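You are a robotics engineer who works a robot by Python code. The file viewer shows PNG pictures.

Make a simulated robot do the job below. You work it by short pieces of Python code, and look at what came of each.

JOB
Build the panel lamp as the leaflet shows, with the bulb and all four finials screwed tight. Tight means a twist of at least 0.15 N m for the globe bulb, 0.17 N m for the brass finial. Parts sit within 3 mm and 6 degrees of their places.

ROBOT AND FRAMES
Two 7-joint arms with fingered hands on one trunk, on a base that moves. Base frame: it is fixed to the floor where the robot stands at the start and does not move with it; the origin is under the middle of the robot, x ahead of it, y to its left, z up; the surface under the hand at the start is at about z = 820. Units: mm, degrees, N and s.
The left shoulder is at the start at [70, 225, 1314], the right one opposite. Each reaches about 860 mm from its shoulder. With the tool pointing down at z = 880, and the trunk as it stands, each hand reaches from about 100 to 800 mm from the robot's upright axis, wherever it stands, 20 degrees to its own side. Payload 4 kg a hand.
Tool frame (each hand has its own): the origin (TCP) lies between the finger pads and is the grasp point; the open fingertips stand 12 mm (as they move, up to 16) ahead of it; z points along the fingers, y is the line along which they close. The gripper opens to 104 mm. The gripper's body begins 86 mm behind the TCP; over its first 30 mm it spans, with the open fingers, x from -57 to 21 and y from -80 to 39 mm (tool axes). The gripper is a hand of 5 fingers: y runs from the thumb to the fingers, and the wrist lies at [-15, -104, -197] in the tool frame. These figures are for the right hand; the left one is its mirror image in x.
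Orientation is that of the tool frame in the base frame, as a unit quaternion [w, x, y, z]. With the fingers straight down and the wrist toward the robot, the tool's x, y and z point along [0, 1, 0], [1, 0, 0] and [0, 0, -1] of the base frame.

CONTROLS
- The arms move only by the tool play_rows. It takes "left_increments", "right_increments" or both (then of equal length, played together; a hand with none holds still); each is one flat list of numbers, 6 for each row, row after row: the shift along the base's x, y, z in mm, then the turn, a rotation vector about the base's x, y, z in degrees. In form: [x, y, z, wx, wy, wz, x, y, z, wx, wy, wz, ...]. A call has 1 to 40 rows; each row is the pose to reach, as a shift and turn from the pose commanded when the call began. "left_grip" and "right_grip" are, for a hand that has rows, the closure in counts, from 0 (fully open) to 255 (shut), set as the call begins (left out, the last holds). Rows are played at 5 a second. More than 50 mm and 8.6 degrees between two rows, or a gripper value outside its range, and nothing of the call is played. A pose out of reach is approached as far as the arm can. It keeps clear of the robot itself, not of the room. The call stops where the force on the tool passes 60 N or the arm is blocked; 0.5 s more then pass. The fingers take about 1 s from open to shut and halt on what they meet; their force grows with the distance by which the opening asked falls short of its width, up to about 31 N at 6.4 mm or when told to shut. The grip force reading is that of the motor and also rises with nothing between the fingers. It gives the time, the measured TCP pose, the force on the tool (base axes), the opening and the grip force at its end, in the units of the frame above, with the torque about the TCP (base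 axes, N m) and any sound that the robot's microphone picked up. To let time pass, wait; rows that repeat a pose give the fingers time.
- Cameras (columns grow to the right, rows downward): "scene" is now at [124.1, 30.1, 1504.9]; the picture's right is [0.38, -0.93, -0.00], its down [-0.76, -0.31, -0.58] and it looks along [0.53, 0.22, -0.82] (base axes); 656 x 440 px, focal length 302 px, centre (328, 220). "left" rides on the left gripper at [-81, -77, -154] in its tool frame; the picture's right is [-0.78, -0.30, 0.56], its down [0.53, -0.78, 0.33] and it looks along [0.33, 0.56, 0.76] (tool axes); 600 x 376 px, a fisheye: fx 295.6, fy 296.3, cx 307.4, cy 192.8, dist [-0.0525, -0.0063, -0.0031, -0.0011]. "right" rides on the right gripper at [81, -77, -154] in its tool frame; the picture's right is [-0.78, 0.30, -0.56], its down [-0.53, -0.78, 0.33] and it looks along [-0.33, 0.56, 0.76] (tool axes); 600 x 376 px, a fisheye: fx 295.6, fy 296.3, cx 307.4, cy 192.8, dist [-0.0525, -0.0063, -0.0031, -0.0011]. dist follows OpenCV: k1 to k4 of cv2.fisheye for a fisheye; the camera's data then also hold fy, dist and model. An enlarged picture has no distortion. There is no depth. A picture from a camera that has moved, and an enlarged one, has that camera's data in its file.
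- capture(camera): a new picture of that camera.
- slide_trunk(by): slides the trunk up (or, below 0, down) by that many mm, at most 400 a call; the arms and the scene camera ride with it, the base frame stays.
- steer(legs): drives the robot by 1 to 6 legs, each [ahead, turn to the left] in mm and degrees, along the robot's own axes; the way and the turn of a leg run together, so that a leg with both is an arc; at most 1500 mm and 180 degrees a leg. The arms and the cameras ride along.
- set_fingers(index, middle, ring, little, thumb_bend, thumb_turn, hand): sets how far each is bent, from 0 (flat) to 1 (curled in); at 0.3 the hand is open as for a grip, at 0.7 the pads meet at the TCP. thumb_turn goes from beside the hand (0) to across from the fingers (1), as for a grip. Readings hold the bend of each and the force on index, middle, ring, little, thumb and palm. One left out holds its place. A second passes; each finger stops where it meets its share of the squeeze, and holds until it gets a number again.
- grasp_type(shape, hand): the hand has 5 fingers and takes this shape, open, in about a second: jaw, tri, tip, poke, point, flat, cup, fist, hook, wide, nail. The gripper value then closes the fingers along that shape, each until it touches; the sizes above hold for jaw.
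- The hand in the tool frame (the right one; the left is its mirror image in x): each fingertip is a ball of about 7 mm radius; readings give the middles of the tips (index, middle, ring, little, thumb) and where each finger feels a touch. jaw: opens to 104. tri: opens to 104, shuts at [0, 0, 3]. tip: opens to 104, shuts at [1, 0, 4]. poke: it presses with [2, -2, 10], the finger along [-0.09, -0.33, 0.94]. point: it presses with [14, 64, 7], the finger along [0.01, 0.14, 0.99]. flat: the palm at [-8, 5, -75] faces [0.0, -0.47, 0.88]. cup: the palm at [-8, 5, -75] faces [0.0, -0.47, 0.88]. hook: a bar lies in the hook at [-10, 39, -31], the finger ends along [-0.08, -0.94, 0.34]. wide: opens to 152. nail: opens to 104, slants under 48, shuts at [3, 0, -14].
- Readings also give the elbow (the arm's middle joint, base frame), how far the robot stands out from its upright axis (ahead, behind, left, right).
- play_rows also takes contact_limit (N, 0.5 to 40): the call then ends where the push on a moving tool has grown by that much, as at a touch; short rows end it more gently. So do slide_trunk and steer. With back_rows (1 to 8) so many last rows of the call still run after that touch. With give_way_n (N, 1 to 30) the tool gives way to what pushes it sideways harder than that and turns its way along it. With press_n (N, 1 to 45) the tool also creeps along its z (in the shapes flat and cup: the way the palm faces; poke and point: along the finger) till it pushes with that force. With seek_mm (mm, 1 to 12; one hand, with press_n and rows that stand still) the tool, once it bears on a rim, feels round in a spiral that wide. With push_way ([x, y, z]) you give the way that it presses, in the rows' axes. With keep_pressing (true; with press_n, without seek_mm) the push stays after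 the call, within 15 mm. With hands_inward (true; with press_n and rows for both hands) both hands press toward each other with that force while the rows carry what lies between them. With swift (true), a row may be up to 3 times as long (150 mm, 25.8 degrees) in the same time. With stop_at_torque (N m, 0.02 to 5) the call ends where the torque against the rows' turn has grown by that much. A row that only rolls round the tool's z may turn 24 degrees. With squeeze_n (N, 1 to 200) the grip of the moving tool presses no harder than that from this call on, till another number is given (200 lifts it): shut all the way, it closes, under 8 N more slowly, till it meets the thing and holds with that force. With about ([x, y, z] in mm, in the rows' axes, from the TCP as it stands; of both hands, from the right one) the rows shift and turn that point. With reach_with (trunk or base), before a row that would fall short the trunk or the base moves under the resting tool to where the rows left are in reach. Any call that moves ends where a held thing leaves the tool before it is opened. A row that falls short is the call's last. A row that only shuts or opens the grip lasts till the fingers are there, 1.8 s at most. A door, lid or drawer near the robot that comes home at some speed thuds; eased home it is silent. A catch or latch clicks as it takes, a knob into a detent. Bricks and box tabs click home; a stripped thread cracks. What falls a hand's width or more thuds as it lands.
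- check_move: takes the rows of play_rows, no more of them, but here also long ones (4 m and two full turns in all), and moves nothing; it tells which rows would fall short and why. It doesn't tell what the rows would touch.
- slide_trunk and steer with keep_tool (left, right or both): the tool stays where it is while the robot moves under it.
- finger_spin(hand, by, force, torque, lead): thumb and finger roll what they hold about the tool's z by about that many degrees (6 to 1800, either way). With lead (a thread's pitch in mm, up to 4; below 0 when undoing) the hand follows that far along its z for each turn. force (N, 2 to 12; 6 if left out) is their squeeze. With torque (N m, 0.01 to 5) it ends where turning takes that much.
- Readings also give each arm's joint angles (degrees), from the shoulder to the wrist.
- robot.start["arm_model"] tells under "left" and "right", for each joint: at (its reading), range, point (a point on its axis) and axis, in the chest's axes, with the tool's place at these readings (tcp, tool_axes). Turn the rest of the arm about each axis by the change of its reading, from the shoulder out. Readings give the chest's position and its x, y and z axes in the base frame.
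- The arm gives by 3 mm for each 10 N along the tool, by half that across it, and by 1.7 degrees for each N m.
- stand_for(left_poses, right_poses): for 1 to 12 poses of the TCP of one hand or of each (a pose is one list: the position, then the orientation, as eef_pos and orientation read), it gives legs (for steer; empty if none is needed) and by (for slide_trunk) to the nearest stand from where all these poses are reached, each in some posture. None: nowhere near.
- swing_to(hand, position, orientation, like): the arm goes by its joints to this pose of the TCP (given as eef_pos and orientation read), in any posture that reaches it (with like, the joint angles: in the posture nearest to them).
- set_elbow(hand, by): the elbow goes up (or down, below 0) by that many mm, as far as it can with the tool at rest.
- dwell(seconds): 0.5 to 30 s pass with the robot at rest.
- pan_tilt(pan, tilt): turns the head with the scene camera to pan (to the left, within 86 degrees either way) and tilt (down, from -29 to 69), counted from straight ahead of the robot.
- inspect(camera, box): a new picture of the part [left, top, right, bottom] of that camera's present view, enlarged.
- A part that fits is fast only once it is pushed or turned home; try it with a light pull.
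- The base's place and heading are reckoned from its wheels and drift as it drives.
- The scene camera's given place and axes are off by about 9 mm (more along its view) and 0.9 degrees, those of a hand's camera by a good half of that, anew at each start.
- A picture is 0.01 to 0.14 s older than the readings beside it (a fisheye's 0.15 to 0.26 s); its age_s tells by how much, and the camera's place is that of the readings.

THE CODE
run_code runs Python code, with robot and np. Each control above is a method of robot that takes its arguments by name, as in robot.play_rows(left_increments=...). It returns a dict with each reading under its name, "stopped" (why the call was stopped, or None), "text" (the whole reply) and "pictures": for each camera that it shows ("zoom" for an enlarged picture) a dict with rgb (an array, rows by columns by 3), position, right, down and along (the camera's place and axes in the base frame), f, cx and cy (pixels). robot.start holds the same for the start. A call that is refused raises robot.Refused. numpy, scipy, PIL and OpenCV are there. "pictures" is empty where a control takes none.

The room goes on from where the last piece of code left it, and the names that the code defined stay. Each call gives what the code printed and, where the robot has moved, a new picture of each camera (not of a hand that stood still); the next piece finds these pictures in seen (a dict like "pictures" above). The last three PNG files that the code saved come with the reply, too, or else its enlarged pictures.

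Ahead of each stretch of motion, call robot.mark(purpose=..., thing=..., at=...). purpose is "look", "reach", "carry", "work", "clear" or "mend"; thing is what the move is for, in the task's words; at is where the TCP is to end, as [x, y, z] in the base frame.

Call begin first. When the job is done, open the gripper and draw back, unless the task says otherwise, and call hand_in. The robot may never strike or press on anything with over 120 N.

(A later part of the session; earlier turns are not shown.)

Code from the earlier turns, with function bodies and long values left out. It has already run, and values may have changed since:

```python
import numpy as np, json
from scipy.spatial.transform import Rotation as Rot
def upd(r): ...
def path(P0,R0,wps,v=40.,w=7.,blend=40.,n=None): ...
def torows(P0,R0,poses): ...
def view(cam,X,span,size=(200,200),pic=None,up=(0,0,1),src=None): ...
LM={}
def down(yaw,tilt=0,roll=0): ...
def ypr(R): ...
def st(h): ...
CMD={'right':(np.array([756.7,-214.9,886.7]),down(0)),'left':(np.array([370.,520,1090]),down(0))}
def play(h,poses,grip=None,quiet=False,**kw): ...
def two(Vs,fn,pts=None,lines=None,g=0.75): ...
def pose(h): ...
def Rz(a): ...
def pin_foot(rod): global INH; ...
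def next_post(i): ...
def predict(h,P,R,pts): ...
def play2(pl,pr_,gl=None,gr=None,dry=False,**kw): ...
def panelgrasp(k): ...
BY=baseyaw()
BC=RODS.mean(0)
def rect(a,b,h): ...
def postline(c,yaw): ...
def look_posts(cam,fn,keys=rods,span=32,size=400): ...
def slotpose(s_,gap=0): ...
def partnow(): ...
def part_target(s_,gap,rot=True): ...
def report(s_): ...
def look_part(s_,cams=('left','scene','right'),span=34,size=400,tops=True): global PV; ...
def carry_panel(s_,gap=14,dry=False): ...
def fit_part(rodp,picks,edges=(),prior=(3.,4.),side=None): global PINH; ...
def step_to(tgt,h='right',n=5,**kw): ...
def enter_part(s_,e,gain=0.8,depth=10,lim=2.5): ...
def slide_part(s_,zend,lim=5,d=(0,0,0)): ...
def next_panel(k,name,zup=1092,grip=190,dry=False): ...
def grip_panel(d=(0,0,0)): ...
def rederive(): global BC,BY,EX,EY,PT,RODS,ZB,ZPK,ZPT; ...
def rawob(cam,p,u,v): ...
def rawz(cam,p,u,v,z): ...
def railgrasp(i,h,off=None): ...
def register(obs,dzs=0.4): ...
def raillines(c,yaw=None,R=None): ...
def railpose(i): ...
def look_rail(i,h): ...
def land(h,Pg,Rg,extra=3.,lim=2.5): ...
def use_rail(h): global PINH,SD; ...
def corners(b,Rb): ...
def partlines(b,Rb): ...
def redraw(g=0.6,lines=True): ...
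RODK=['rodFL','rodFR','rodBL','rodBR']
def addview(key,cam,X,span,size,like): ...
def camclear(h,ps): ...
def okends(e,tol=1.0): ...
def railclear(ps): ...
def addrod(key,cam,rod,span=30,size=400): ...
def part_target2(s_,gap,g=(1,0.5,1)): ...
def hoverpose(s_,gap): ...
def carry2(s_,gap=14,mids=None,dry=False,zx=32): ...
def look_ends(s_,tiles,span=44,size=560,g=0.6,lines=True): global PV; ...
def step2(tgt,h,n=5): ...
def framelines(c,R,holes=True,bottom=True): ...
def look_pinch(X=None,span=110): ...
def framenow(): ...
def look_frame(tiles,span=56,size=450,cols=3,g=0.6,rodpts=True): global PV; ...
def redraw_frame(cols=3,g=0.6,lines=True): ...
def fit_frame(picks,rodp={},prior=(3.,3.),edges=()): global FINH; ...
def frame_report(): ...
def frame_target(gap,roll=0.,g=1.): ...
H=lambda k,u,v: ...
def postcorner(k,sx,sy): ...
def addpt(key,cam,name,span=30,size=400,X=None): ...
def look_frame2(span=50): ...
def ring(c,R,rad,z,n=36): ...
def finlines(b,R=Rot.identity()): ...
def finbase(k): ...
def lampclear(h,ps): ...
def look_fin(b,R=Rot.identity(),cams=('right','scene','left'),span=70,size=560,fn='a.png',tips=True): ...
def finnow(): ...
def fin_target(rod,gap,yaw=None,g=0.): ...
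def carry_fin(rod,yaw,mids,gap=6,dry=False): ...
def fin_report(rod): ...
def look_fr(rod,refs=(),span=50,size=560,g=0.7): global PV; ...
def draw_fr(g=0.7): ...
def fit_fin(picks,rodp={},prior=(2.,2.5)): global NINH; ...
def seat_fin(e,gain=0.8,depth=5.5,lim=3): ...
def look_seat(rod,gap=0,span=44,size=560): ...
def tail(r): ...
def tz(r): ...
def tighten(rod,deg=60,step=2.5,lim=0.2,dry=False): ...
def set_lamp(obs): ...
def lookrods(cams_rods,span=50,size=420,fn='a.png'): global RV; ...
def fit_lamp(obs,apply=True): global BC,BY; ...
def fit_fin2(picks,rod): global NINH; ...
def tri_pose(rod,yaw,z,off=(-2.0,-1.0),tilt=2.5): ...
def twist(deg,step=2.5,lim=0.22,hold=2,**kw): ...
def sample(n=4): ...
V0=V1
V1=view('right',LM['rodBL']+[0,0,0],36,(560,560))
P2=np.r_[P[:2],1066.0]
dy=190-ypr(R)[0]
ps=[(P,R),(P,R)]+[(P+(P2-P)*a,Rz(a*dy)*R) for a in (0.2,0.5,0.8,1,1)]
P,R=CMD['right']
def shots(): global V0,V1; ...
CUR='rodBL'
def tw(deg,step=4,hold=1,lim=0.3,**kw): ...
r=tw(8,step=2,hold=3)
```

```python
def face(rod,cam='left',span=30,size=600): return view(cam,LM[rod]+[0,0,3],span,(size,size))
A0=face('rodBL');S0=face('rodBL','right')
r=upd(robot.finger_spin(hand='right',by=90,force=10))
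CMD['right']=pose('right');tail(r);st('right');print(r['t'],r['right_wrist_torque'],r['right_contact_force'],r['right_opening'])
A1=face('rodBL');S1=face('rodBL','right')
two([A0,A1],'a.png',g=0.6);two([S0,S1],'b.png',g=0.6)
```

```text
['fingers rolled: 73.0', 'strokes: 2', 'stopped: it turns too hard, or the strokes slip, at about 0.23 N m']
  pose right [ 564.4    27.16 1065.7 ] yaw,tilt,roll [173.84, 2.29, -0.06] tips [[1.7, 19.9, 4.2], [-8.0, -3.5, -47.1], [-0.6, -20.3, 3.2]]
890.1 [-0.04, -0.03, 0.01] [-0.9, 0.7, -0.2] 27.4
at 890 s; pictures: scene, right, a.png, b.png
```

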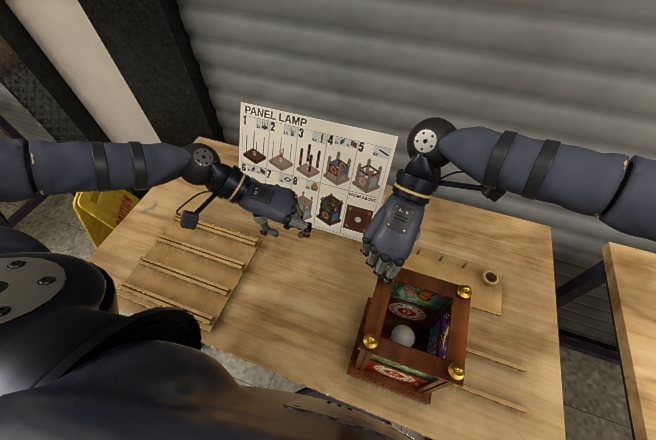

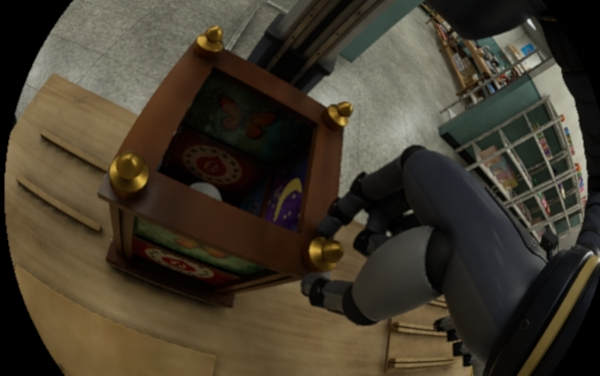

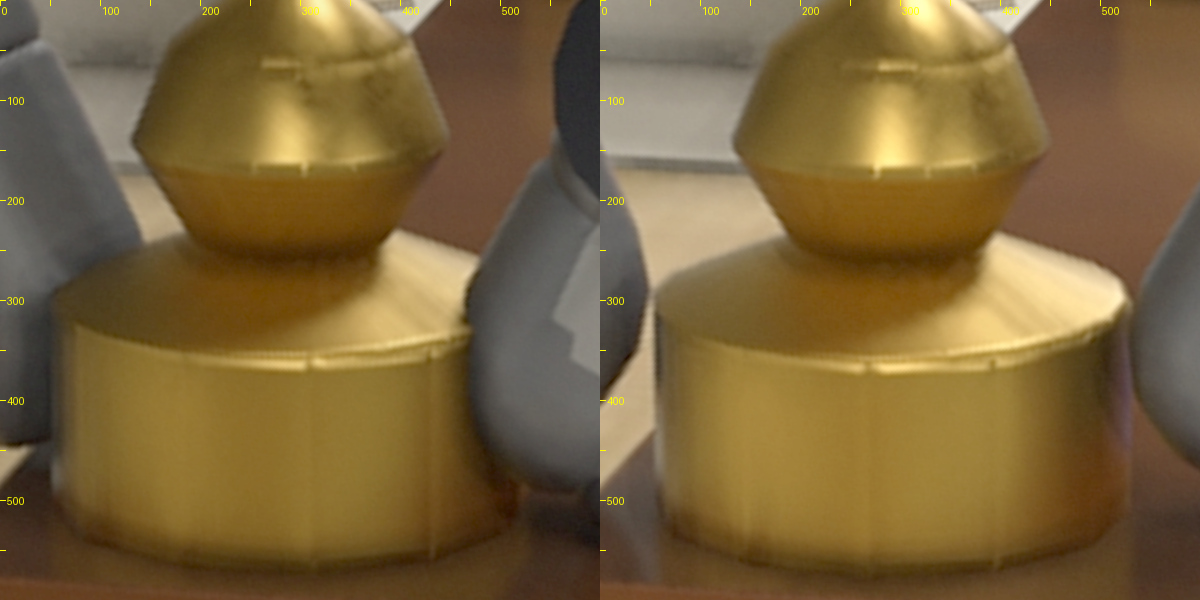

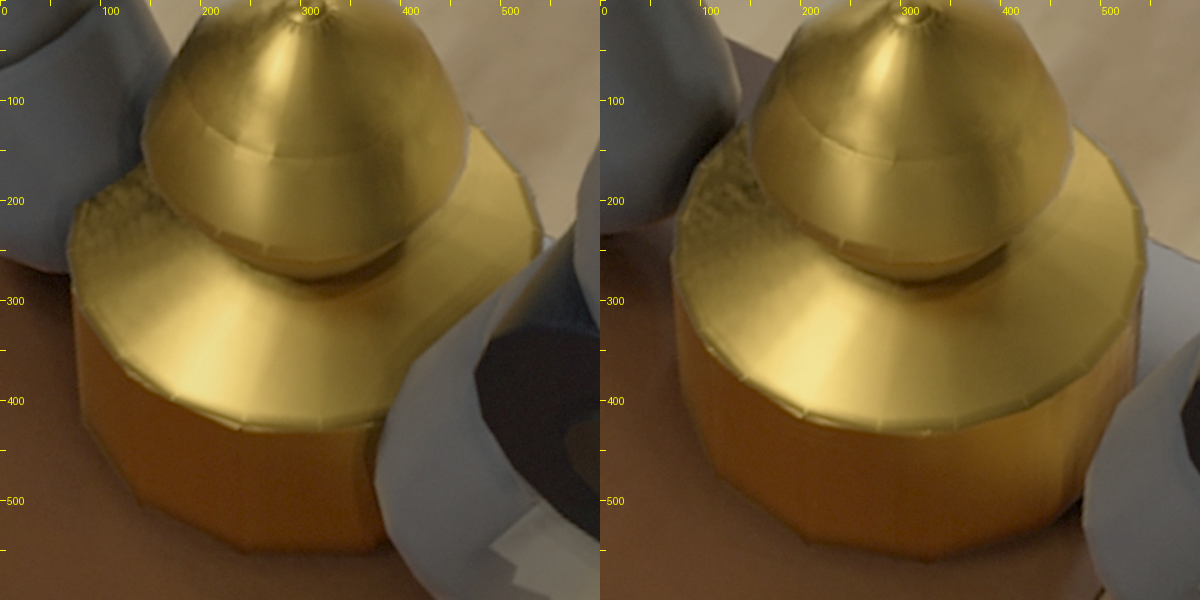

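```python
def strokes(rod,by=90,force=12,cams=('left','right'),**kw):
    B0=[face(rod,c,size=480) for c in cams]
    r=upd(robot.finger_spin(hand='right',by=by,force=force,**kw))
    CMD['right']=pose('right');tail(r);st('right');print(r['t'],r['right_wrist_torque'],r['right_contact_force'],r['right_opening'])
    B1=[face(rod,c,size=480) for c in cams]
    two([B0[0],B1[0],B0[1],B1[1]],'a.png',g=0.6);return r
r=strokes('rodBL')
```

```text
['fingers rolled: 66.0', 'strokes: 2', 'stopped: it turns too hard, or the strokes slip, at about 0.19 N m']
  pose right [ 564.69   26.51 1065.15] yaw,tilt,roll [173.85, 2.3, -0.06] tips [[2.0, 21.6, 4.0], [-10.0, -3.2, -50.4], [-1.5, -21.2, 1.3]]
897.0 [-0.01, -0.01, -0.01] [0.8, -0.3, 0.8] 32.0
at 897 s; pictures: scene, right, a.png
```

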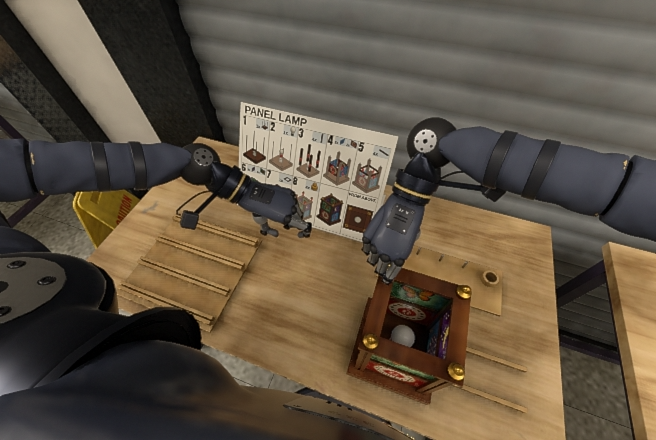

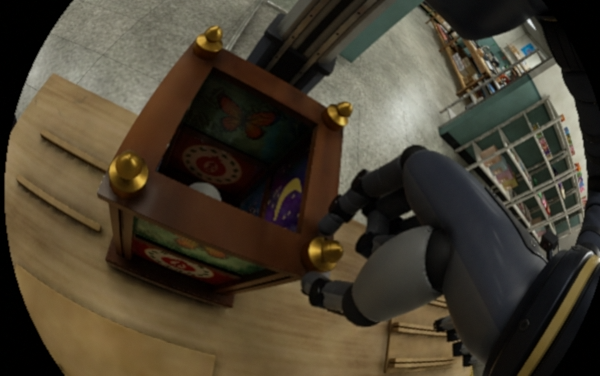

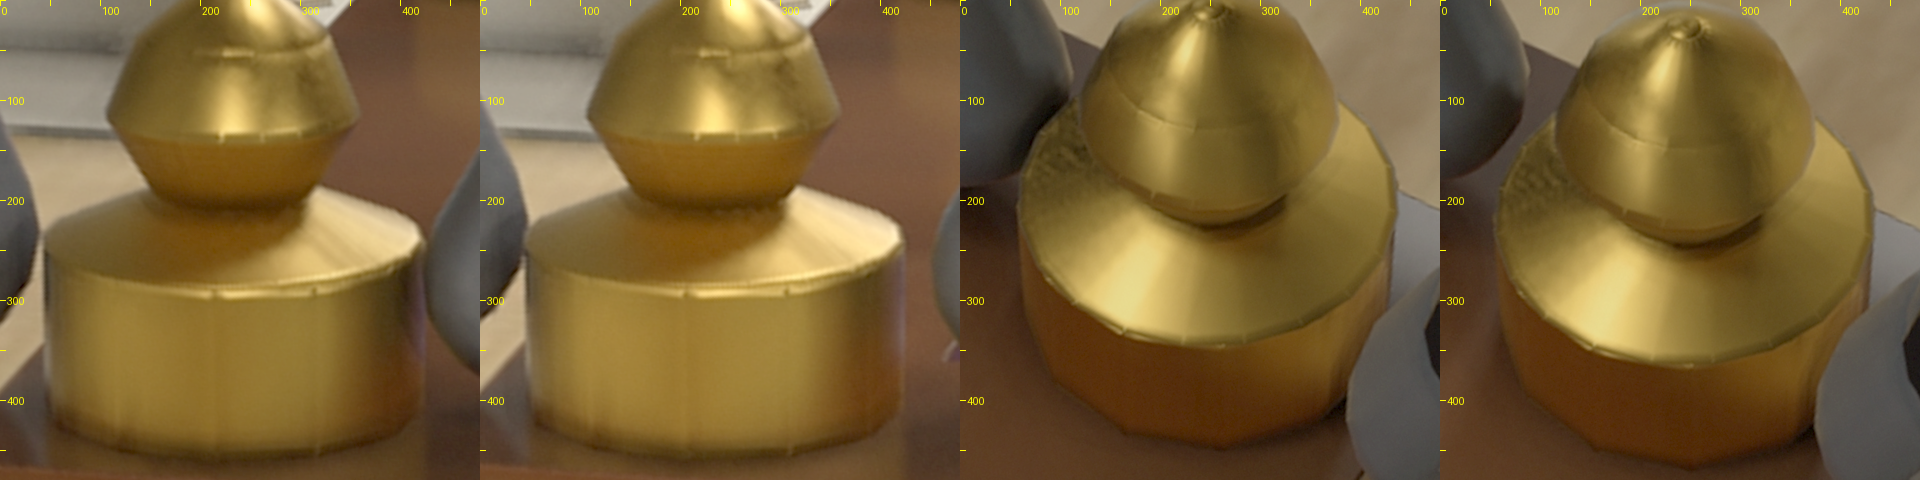

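```python
P,R=CMD['right'];print(P,ypr(R))
P2=np.array([564.1,27.3,1066.5]);R2=down(188,2.5)
robot.mark(purpose='reach',thing='brass finial',at=P2.tolist())
def lerp(P,R,P2,R2,a): return (P+(P2-P)*a,Rot.from_rotvec((R2*R.inv()).as_rotvec()*a)*R)
r=play('right',[lerp(P,R,P2+[0,0,12],R2,a) for a in (0.3,0.75,1)],quiet=True)
r=upd(robot.grasp_type(shape='tri',hand='right'));tail(r)
P,R=CMD['right']
r=play('right',[(P+(P2-P)*a,R2) for a in (0.05,0.3,0.7,0.93,1)],grip=170)
Vs=look_fin(LM['rodBL']+[0,0,-7.5])
```

```text
[ 564.69   26.51 1065.15] [173.85, 2.3, -0.06]
[]
t 901.5 stopped: None
  eef_pos [563.0, 28.4, 1066.0] | contact_force [0.3, 0.6, -0.8] | wrist_torque [-0.01, 0.0, 0.03] | opening 33.4 | grasp_force 0.1 | finger forces [0.1, 0.0, 0.0, 0.0, 0.1, 0.0] | joint angles [83.3, 4.8, -100.3, 81.3, 121.9, -93.4, -112.8]
   ["right joints allow a turn about the tool's z of: [90.0, -80.0]"]
  pose right [ 562.93   28.23 1066.23] yaw,tilt,roll [-172.29, 2.78, 0.05] tips [[9.5, 24.6, 5.2], [-9.5, 23.7, 4.8], [0.1, -24.7, 2.8]]
at 901 s; pictures: scene, right, a.png
```

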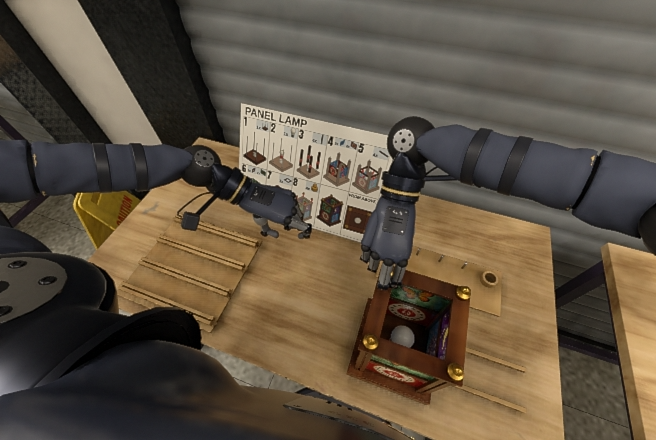

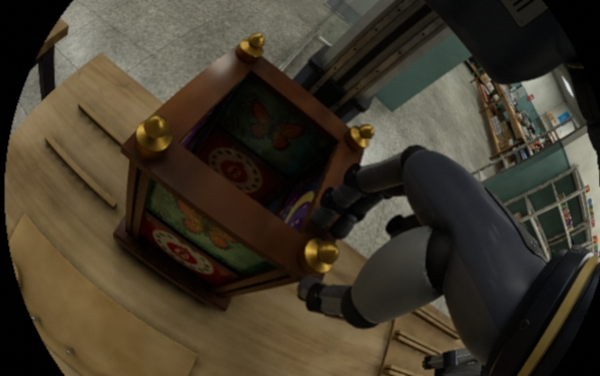

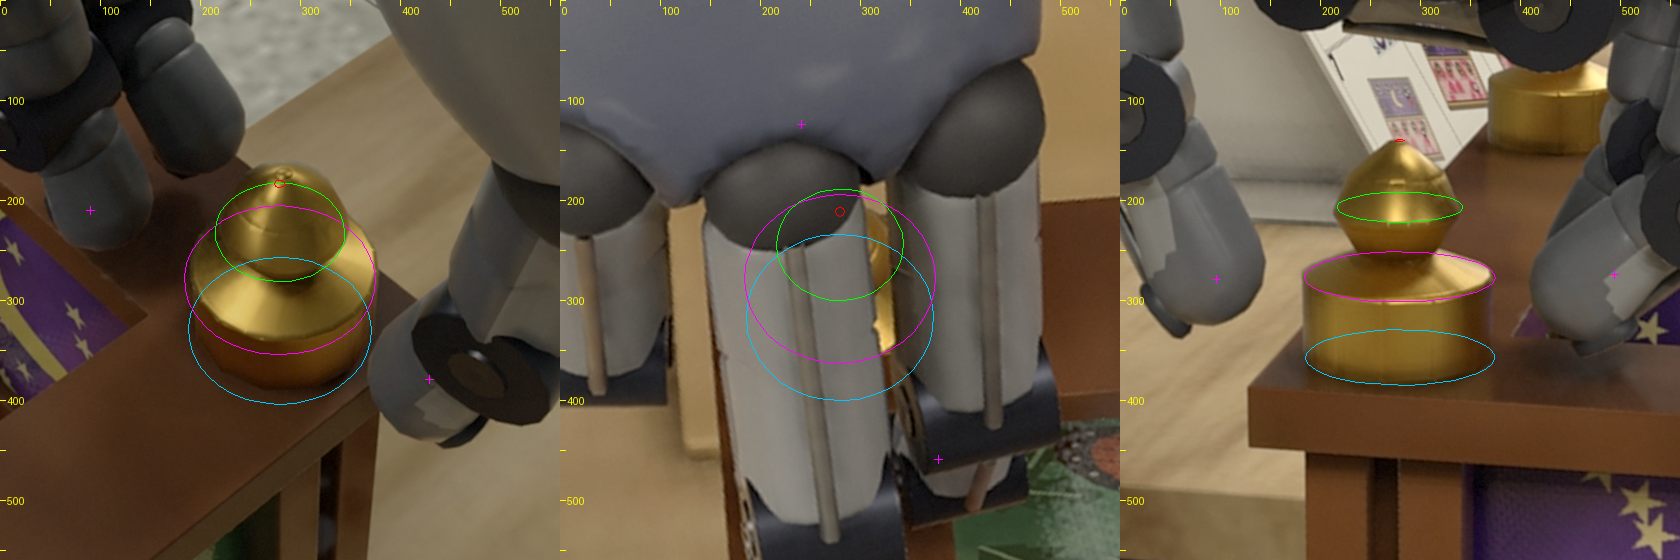

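```python
P,R=CMD['right'];P2=P+[1.5,-0.8,-0.3]
r=play('right',[(P2,R)]*2,quiet=True)
r=play('right',[(P2,R)]*8,grip=255,squeeze_n=17)
print(r.get('right_touch'),r.get('right_mean force'))
A0=face('rodBL',size=480);S0=face('rodBL','right',size=480)
two([A0,S0],'a.png',g=0.6)
P,R=CMD['right']
print(robot.check_move(right_increments=torows(P,R,[(P,Rz(-a)*R) for a in (16,32,48)]))['text'].split('\n')[0])
```

```text
t 905.1 stopped: None
  eef_pos [565.9, 25.9, 1065.8] | contact_force [-0.6, -1.2, -0.3] | wrist_torque [0.04, 0.02, -0.02] | opening 18.4 | grasp_force 11.7 | finger forces [4.8, 5.2, 0.0, 0.0, 9.3, 0.0] | joint angles [83.2, 4.9, -100.3, 81.0, 121.8, -93.6, -113.2]
   ["right joints allow a turn about the tool's z of: [90.0, -80.0]"]
  pose right [ 565.45   26.24 1065.27] yaw,tilt,roll [-172.24, 2.8, 0.01] tips [[8.3, 14.2, 4.1], [-8.9, 16.3, 4.4], [0.0, -16.4, 2.5]]
[[6.0, 9.8, 2.8], [-7.0, 11.4, 2.4], None, None, [-0.9, -11.4, 2.1]] [-0.27, -0.57, 0.04]
every row is in reach
at 905 s; pictures: scene, right, a.png
```

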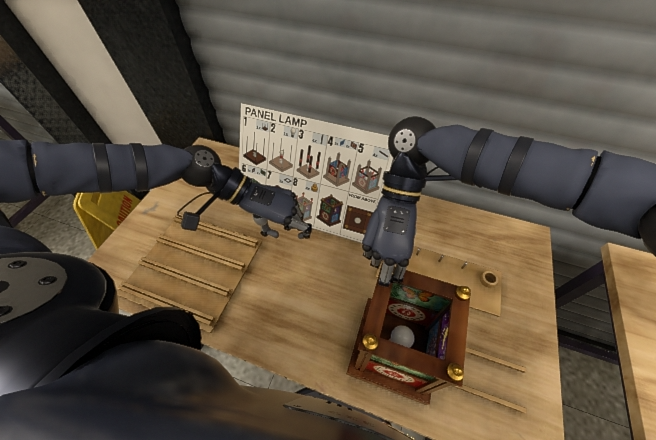

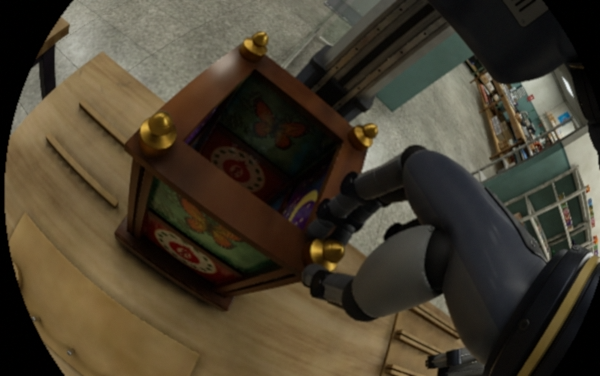

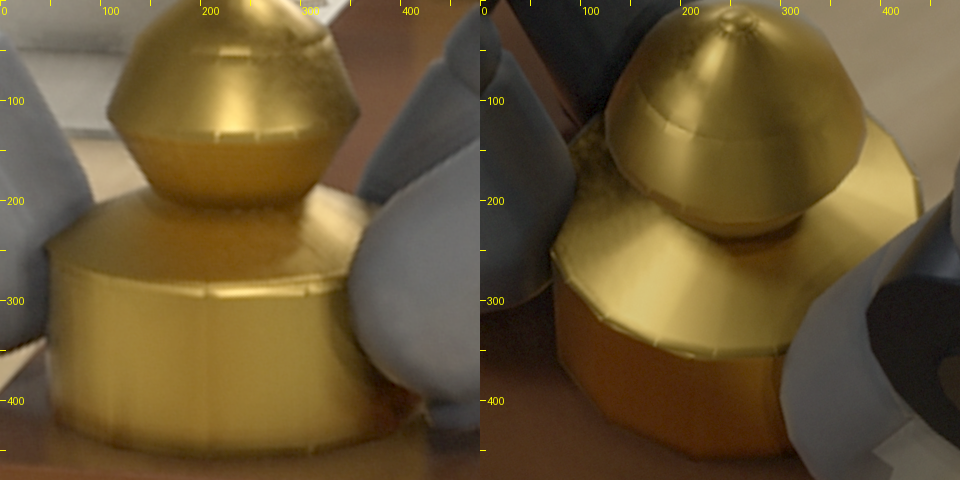

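```python
robot.mark(purpose='work',thing='brass finial',at=pose('right')[0].tolist())
P,R=CMD['right'];y0=ypr(pose('right')[1])[0]
r=play('right',[(P,Rz(-a)*R) for a in (0.5,1,14,30,44)],stop_at_torque=0.27)
print('turned',(y0-ypr(pose('right')[1])[0])%360,r.get('right_touch'));tail(r)
A1=face('rodBL',size=480);S1=face('rodBL','right',size=480)
two([A0,A1,S0,S1],'a.png',g=0.6)
VA=lookrods([('scene','rodFL'),('scene','rodFR'),('scene','rodBR')],span=56,size=300,fn='b.png')
```

```text
t 906.6 stopped: None
  eef_pos [564.7, 25.9, 1069.5] | contact_force [0.3, -2.2, 3.6] | wrist_torque [-0.02, 0.06, 0.02] | opening 16.0 | grasp_force 17.1 | finger forces [8.2, 6.7, 0.1, 0.1, 15.0, 0.1] | joint angles [83.4, 19.7, -99.7, 95.2, 122.2, -66.6, -79.0]
   ["right joints allow a turn about the tool's z of: [50.0, -120.0]"]
  pose right [ 564.4    26.35 1069.55] yaw,tilt,roll [143.58, 2.62, 0.0] tips [[7.4, 10.0, 3.3], [-8.6, 14.4, 2.7], [-0.7, -9.5, 1.4]]
turned 44.17999999999995 [[6.1, 10.4, 8.2], [-5.3, 10.4, 9.7], None, None, [-1.1, -8.4, 1.3]]
["right joints allow a turn about the tool's z of: [50.0, -120.0]"]
at 907 s; pictures: scene, right, a.png, b.png
```

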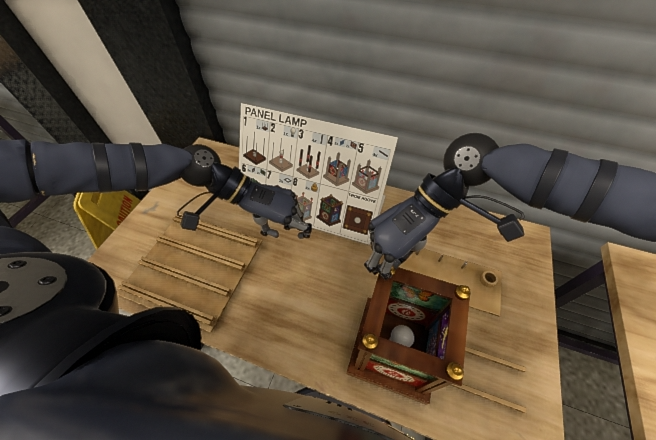

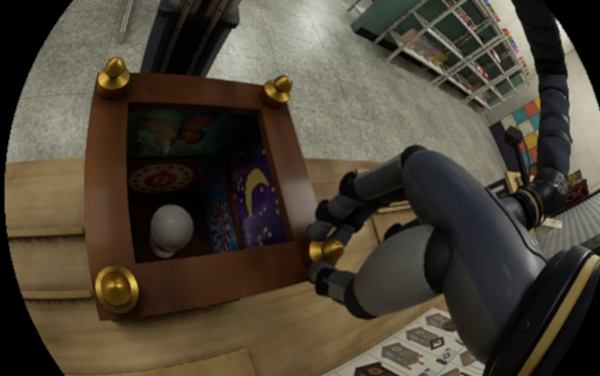

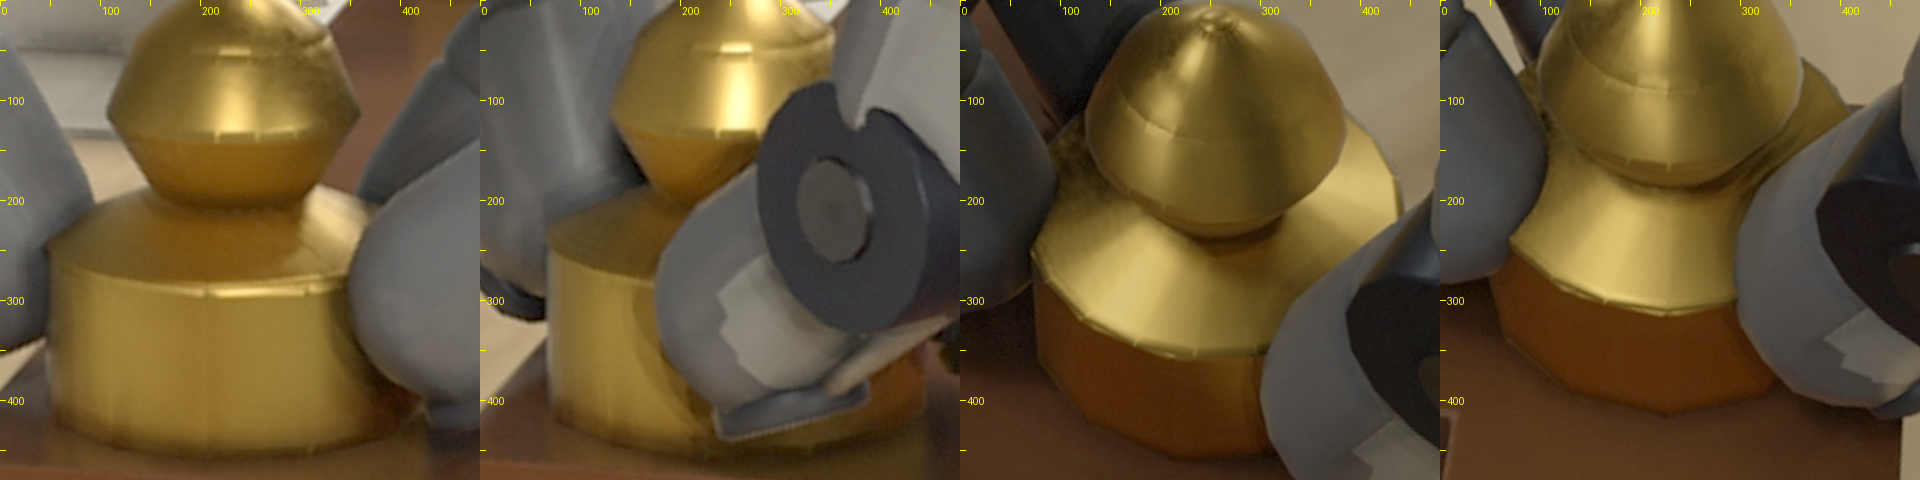

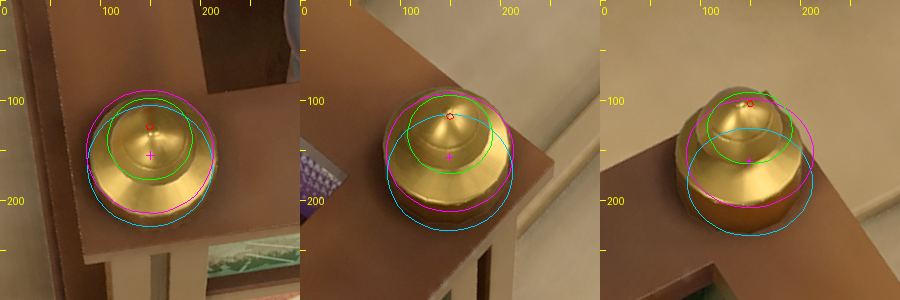

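```python
ZF=1052.7
def slant(h,yaw,beta): 
    return down(yaw)*Rot.from_rotvec([0,np.radians(-beta if h=='right' else beta),0])
def spose(h,rod,yaw,beta,hgt=7.6,c=(0.4,-0.5,3.2)):
    R=slant(h,yaw,beta);cc=np.array(c,float)*([1,1,1] if h=='right' else [-1,1,1])
    return np.r_[LM[rod][:2],ZF+hgt]-R.apply(cc),R
def camclear(h,P,R):
    s=1 if h=='right' else -1;m=[]
    for q,rad in (((87*s,-87,-168),32),((-15*s,-104,-197),40)):
        X=P+R.apply(q);C=Rz(BY).inv().apply(X-np.r_[BC[:2],0])
        d=np.linalg.norm([max(0,abs(C[0])-80),max(0,abs(C[1])-80),max(0,C[2]-ZF)])-rad
        for k in RODK: d=min(d,np.linalg.norm(X-np.r_[LM[k][:2],np.clip(X[2],1053,1072)])-rad-12)
        m.append(d)
    return round(min(m))
def reach(h,poses):
    P,R=CMD[h];t=robot.check_move(**{h+'_increments':torows(P,R,poses)})['text'].split('\n')[0]
    return 'ok' if 'every row is in reach' in t else t[t.find('(row'):][:150]
for rod in ('rodBR','rodFR','rodFL','rodBL'):
    for beta in (65,):
        for y0 in (130,155,180,205):
            P,R=CMD['right'];a=spose('right',rod,y0,beta);sw=[spose('right',rod,y0-d,beta) for d in (0,15,30,45)]
            print(rod,beta,y0,min(camclear('right',*p) for p in sw),reach('right',[(P+[0,0,45],R),(a[0]+[0,0,45],a[1])]+sw))
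```

```text
rodBR 65 130 40 ok
rodBR 65 155 93 ok
rodBR 65 180 146 ok
rodBR 65 205 157 (row 3: joint 6, 7 at its end (1 is at the shoulder); short by 22.0 mm and 0.0 degrees; another posture of the arm reaches the last pose; with reach_w
rodFR 65 130 157 (row 2: joint 4 at its end (1 is at the shoulder); short by 71.0 mm and 25.0 degrees; the last pose is in reach with the trunk moved by 50.0 mm; with 
rodFR 65 155 157 (row 6: joint 4, 7 at its end (1 is at the shoulder); short by 2.0 mm and 16.0 degrees; the last pose is in reach with the trunk moved by 50.0 mm; wit
rodFR 65 180 149 ok
rodFR 65 205 98 ok
rodFL 65 130 62 (row 2: joint 4 at its end (1 is at the shoulder); short by 44.0 mm and 22.0 degrees; the last pose is in reach with the trunk moved by 50.0 mm; with 
rodFL 65 155 33 (row 5: joint 4 at its end (1 is at the shoulder); short by 3.0 mm and 4.0 degrees; the last pose is in reach with the trunk moved by 50.0 mm; with re
rodFL 65 180 19 ok
rodFL 65 205 -25 ok
rodBL 65 130 -25 ok
rodBL 65 155 -19 ok
rodBL 65 180 16 ok
rodBL 65 205 33 ok
at 907 s; pictures: scene
```

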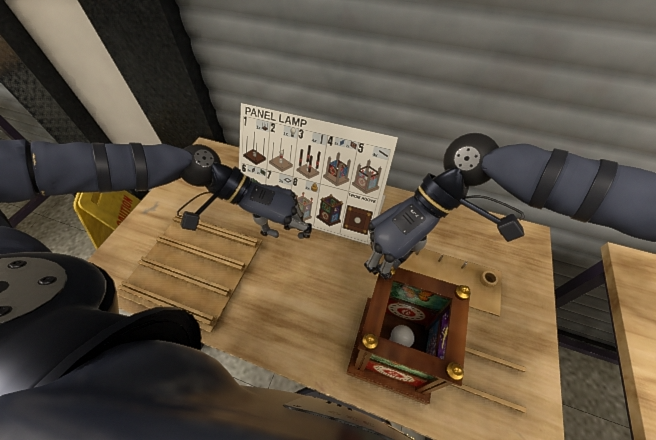

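```python
P,R=CMD['right'];print(P)
tgt=spose('right','rodBL',205,60);pre=spose('right','rodBL',205,60,hgt=12.5)
print([camclear('right',*spose('right','rodBL',y,60)) for y in (205,190,175,160)])
robot.mark(purpose='mend',thing='brass finial',at=tgt[0].tolist())
Pm,Rm=lerp(P,R,pre[0],pre[1],0.2);Pm=np.r_[Pm[:2],1080]
r=play('right',[(P,R),(P+[0,0,2],R),((P+Pm)/2+[0,0,1],lerp(P,R,*pre,0.1)[1]),(Pm,Rm)],grip=150,quiet=True)
r=upd(robot.grasp_type(shape='tip',hand='right'));tail(r)
P,R=CMD['right']
ps=path(P,R,[(pre[0]+[0,0,12],pre[1]),pre],v=12,w=7.5,blend=4)
c=robot.check_move(right_increments=torows(P,R,ps))['text'].split('\n')[0];print(len(ps),c,[camclear('right',*p) for p in ps])
if 'every row' in c and min(camclear('right',*p) for p in ps)>10:
    r=play('right',ps,grip=165)
    Vs=look_fin(LM['rodBL']+[0,0,-7.5])
```

```text
[ 565.6   26.5 1066.2]
[106, 70, 42, 36]
[]
12 every row is in reach [104, 97, 91, 87, 85, 86, 89, 94, 100, 108, 108, 107]
t 914.2 stopped: None
  eef_pos [564.7, 24.2, 1066.8] | contact_force [0.3, -0.6, 0.0] | wrist_torque [-0.05, -0.03, -0.01] | opening 36.2 | grasp_force 0.0 | finger forces [0.0, 0.1, 0.1, 0.0, 0.0, 0.1] | joint angles [62.8, 20.6, -81.3, 77.3, 131.1, -96.4, -170.9]
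   ["right joints allow a turn about the tool's z of: [210.0, -10.0]"]
  pose right [ 564.75   24.69 1066.95] yaw,tilt,roll [-154.84, 0.26, -60.12] tips [[0.1, 25.4, 4.2], [-9.3, -4.1, -46.8], [-0.2, -25.8, 2.8]]
at 914 s; pictures: scene, right, a.png
```

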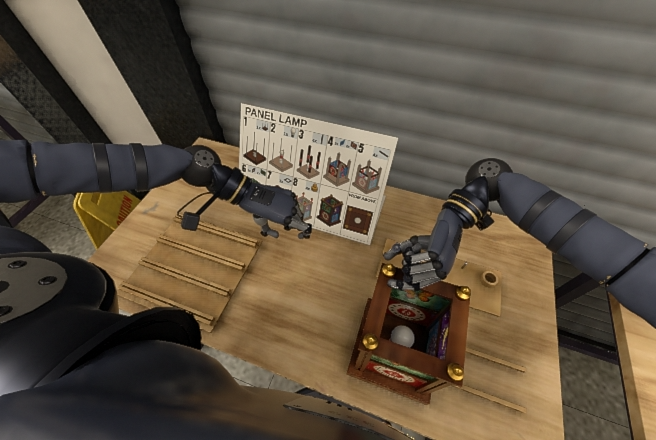

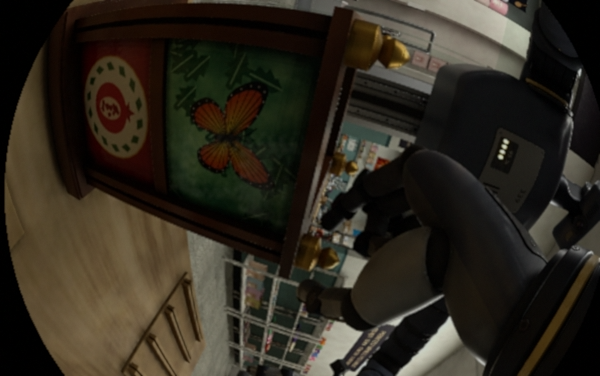

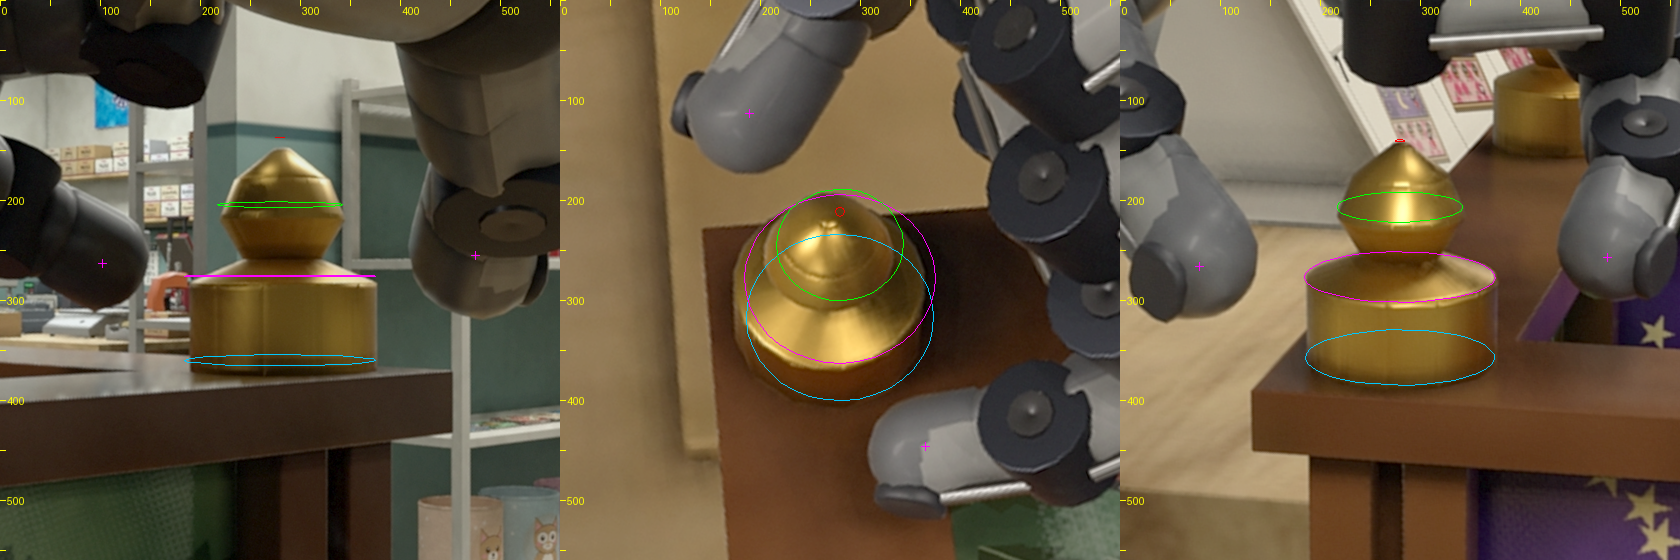

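```python
P,R=CMD['right'];P2=P+[0.3,0.5,-5.3]
r=play('right',[(P+(P2-P)*a,R) for a in (0.45,0.85,1)],contact_limit=2.5)
P,R=CMD['right']
r=play('right',[(P,R)]*6,grip=255,squeeze_n=12)
print(r.get('right_touch'),r.get('right_mean force'))
def shots3(rod,fn='a.png',span=56,size=560):
    Vs=[view(c,LM[rod]+[0,0,2],span,(size,size)) for c in ('right','scene','left')];two(Vs,fn,g=0.55);return Vs
Vs=shots3('rodBL')
```

```text
t 915.2 stopped: None
  eef_pos [564.1, 25.7, 1061.8] | contact_force [-0.6, 0.4, 0.9] | wrist_torque [0.04, 0.08, -0.05] | opening 36.2 | grasp_force 0.0 | finger forces [0.0, 0.1, 0.0, 0.0, 0.0, 0.0] | joint angles [62.3, 20.4, -81.5, 76.9, 130.6, -96.3, -171.4]
   ["right joints allow a turn about the tool's z of: [210.0, -10.0]"]
  pose right [ 563.97   25.52 1062.58] yaw,tilt,roll [-154.87, 0.27, -60.16] tips [[0.1, 25.4, 4.2], [-9.3, -4.1, -46.8], [-0.2, -25.8, 2.8]]
t 917.5 stopped: None
  eef_pos [566.8, 22.4, 1062.0] | contact_force [4.9, -5.6, 3.7] | wrist_torque [0.0, -0.03, -0.04] | opening 9.2 | grasp_force 12.4 | finger forces [8.6, 0.1, 0.0, 0.0, 9.9, 0.0] | joint angles [62.4, 20.7, -81.3, 76.7, 130.6, -96.5, -171.4]
   ["right joints allow a turn about the tool's z of: [210.0, -10.0]"]
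  pose right [ 567.23   22.21 1062.85] yaw,tilt,roll [-155.1, 0.23, -60.13] tips [[1.9, 0.6, 1.5], [-8.0, -2.1, -56.7], [1.0, -8.1, -0.5]]
[[-0.9, 1.2, 5.3], None, None, None, [-1.5, -8.2, 6.5]] [1.6, -2.75, 1.36]
at 918 s; pictures: scene, right, a.png
```

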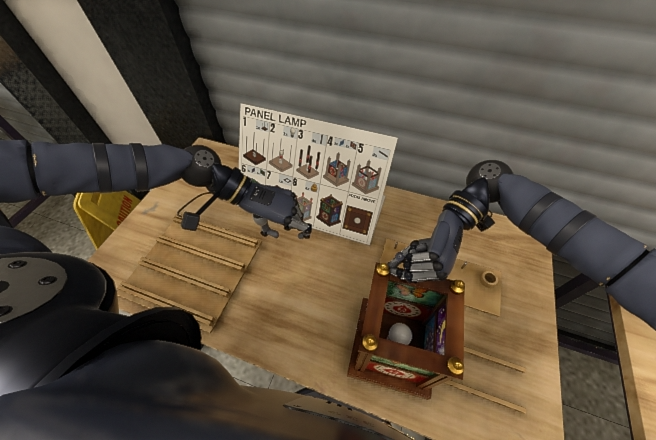

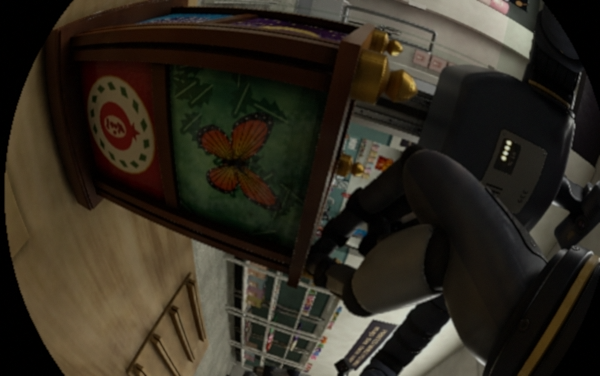

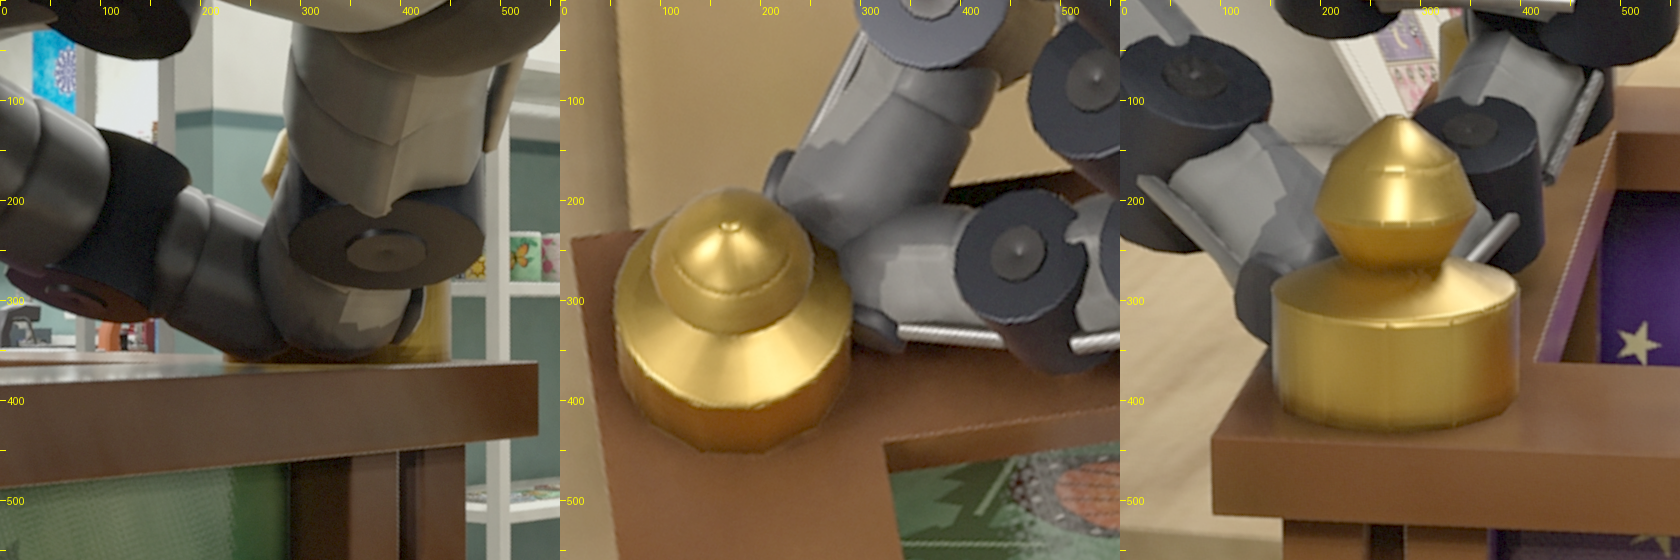

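```python
P,R=CMD['right'];back=np.array([0.42,-0.91,0])
robot.mark(purpose='mend',thing='brass finial',at=(P+back*9+[0,0,30]).tolist())
r=play('right',[(P+back*a+[0,0,z],R) for a,z in ((2,0.7),(4.5,2),(7,5),(9,14),(9,30))])
VA=lookrods([('scene','rodBL'),('scene','rodFL'),('scene','rodFR'),('scene','rodBR')],span=70,size=420,fn='a.png')
```

```text
t 919.1 stopped: stopped in row 5 (right hand): the held thing left the tool; the commanded pose is now the measured one
  eef_pos [569.3, 17.1, 1078.4] | contact_force [0.2, -0.4, -1.0] | wrist_torque [0.0, 0.02, -0.04] | opening 0.0 | grasp_force 9.7 | finger forces [0.1, 0.1, 0.0, 0.0, 0.0, 0.0] | joint angles [63.9, 21.8, -81.0, 78.1, 132.1, -97.3, -170.4]
   ["right joints allow a turn about the tool's z of: [210.0, -10.0]", 'stopped in row 5 (right hand): the held thing left the tool; the commanded pose is now the measured one']
  pose right [ 569.     17.12 1077.99] yaw,tilt,roll [-154.76, 0.41, -60.01] tips [[1.9, 3.2, 4.4], [-7.4, -3.0, -48.2], [0.5, -7.2, 3.1]]
at 919 s; pictures: scene, right, a.png
```

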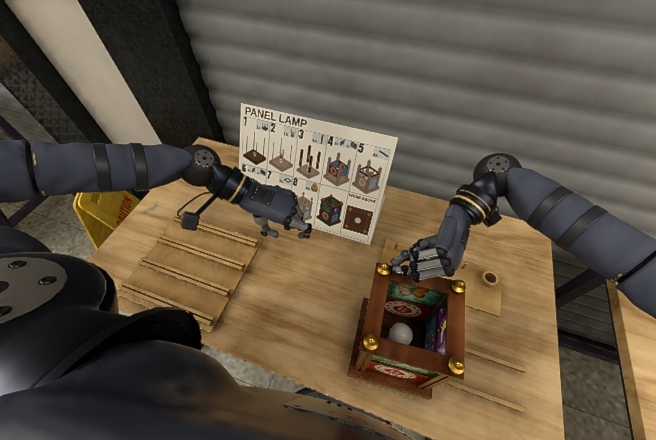

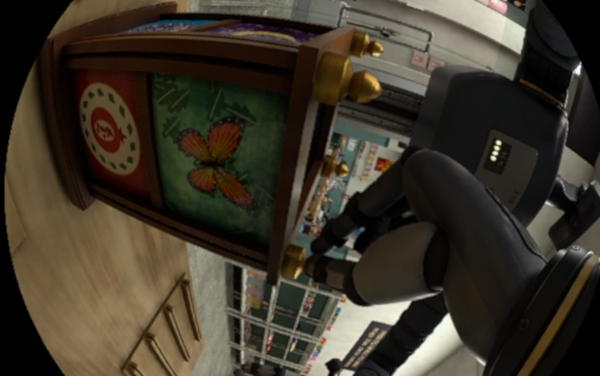

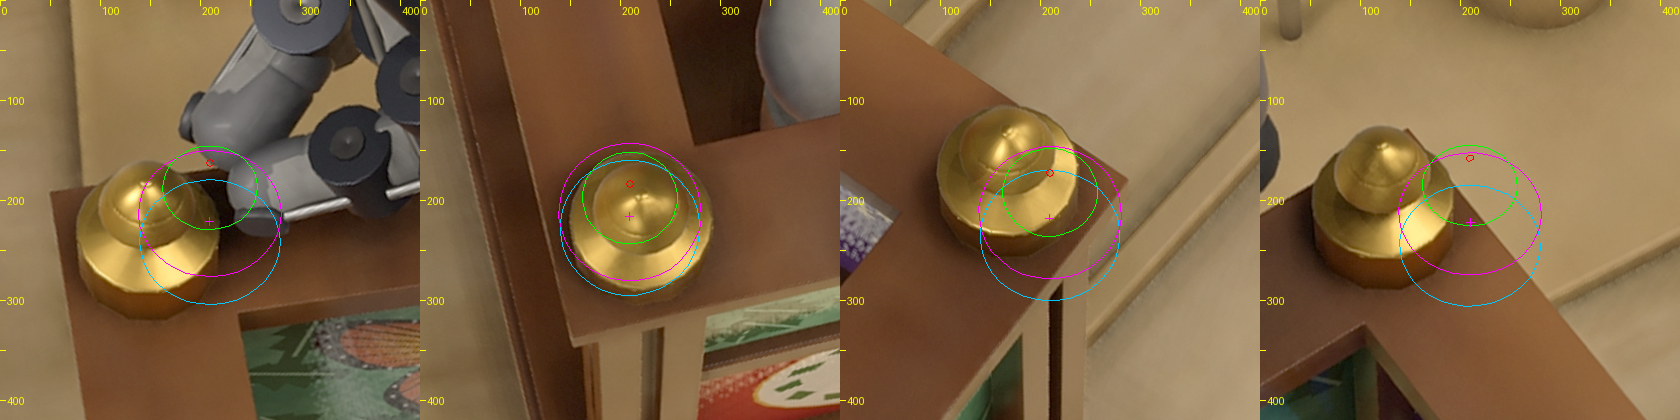

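```python
fit_lamp([(VA[0],146,183,'rodBL',20.3),(VA[1],221,197,'rodFL',20.3),(VA[2],168,130,'rodFR',20.3),(VA[3],124,145,'rodBR',20.3)])
def vpose(rod,yaw,z,tilt,c=(0.4,-0.8,3.0)):
    R=down(yaw,tilt);cc=R.apply(c);return np.r_[LM[rod][:2]-cc[:2],z],R
P,R=CMD['right']
tg=vpose('rodBR',186,1069.5,4.5)
ps=path(P,R,[(P+[4,-10,24],lerp(P,R,*tg,0.25)[1]),(tg[0]+[0,8,36],lerp(P,R,*tg,0.9)[1]),(tg[0]+[0,0,14],tg[1]),tg],v=24,w=7.5,blend=10)
c=robot.check_move(right_increments=torows(P,R,ps))['text'].split('\n')[0];print(len(ps),c,min(camclear('right',*p) for p in ps))
print(' | '.join(str(p.round(0).tolist()) for p,_ in ps))
for rod in ('rodFR','rodFL'): print(rod,reach('right',[(tg[0]+[0,0,36],tg[1]),vpose(rod,186,1105,1),vpose(rod,186,1065,1)]))
if 'every row' in c:
    robot.mark(purpose='reach',thing='brass finial',at=(tg[0]-[0,0,4]).tolist())
    r=play('right',ps,grip=170)
    Vs=look_fin(LM['rodBR']+[0,0,-7.5])
```

```text
lamp [506.1  -36.3    8.25] res [0.07 0.19 0.26 0.21]
[[432.5, 18.7], [451.1, -109.9], [561.1, 37.4], [579.8, -91.3]]
11 every row is in reach 107
[570.0, 16.0, 1082.0] | [571.0, 12.0, 1091.0] | [573.0, 5.0, 1101.0] | [574.0, -10.0, 1103.0] | [575.0, -26.0, 1103.0] | [576.0, -42.0, 1104.0] | [577.0, -58.0, 1105.0] | [579.0, -74.0, 1105.0] | [579.0, -86.0, 1096.0] | [579.0, -91.0, 1077.0] | [579.0, -91.0, 1070.0]
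rodFR ok
rodFL ok
t 921.8 stopped: None
  eef_pos [577.8, -92.5, 1069.7] | contact_force [0.1, 0.3, 0.6] | wrist_torque [0.02, 0.02, -0.03] | opening 33.3 | grasp_force 0.0 | finger forces [0.0, 0.0, 0.0, 0.0, 0.0, 0.0] | joint angles [81.2, 23.9, -97.0, 91.5, 118.2, -99.3, -117.4]
   ["right joints allow a turn about the tool's z of: [260.0, -80.0]"]
  pose right [ 577.85  -92.5  1069.84] yaw,tilt,roll [-174.0, 4.38, -0.02] tips [[-0.5, 25.4, 4.2], [-8.4, -3.3, -46.8], [0.6, -24.9, 3.4]]
at 922 s; pictures: scene, right, a.png
```

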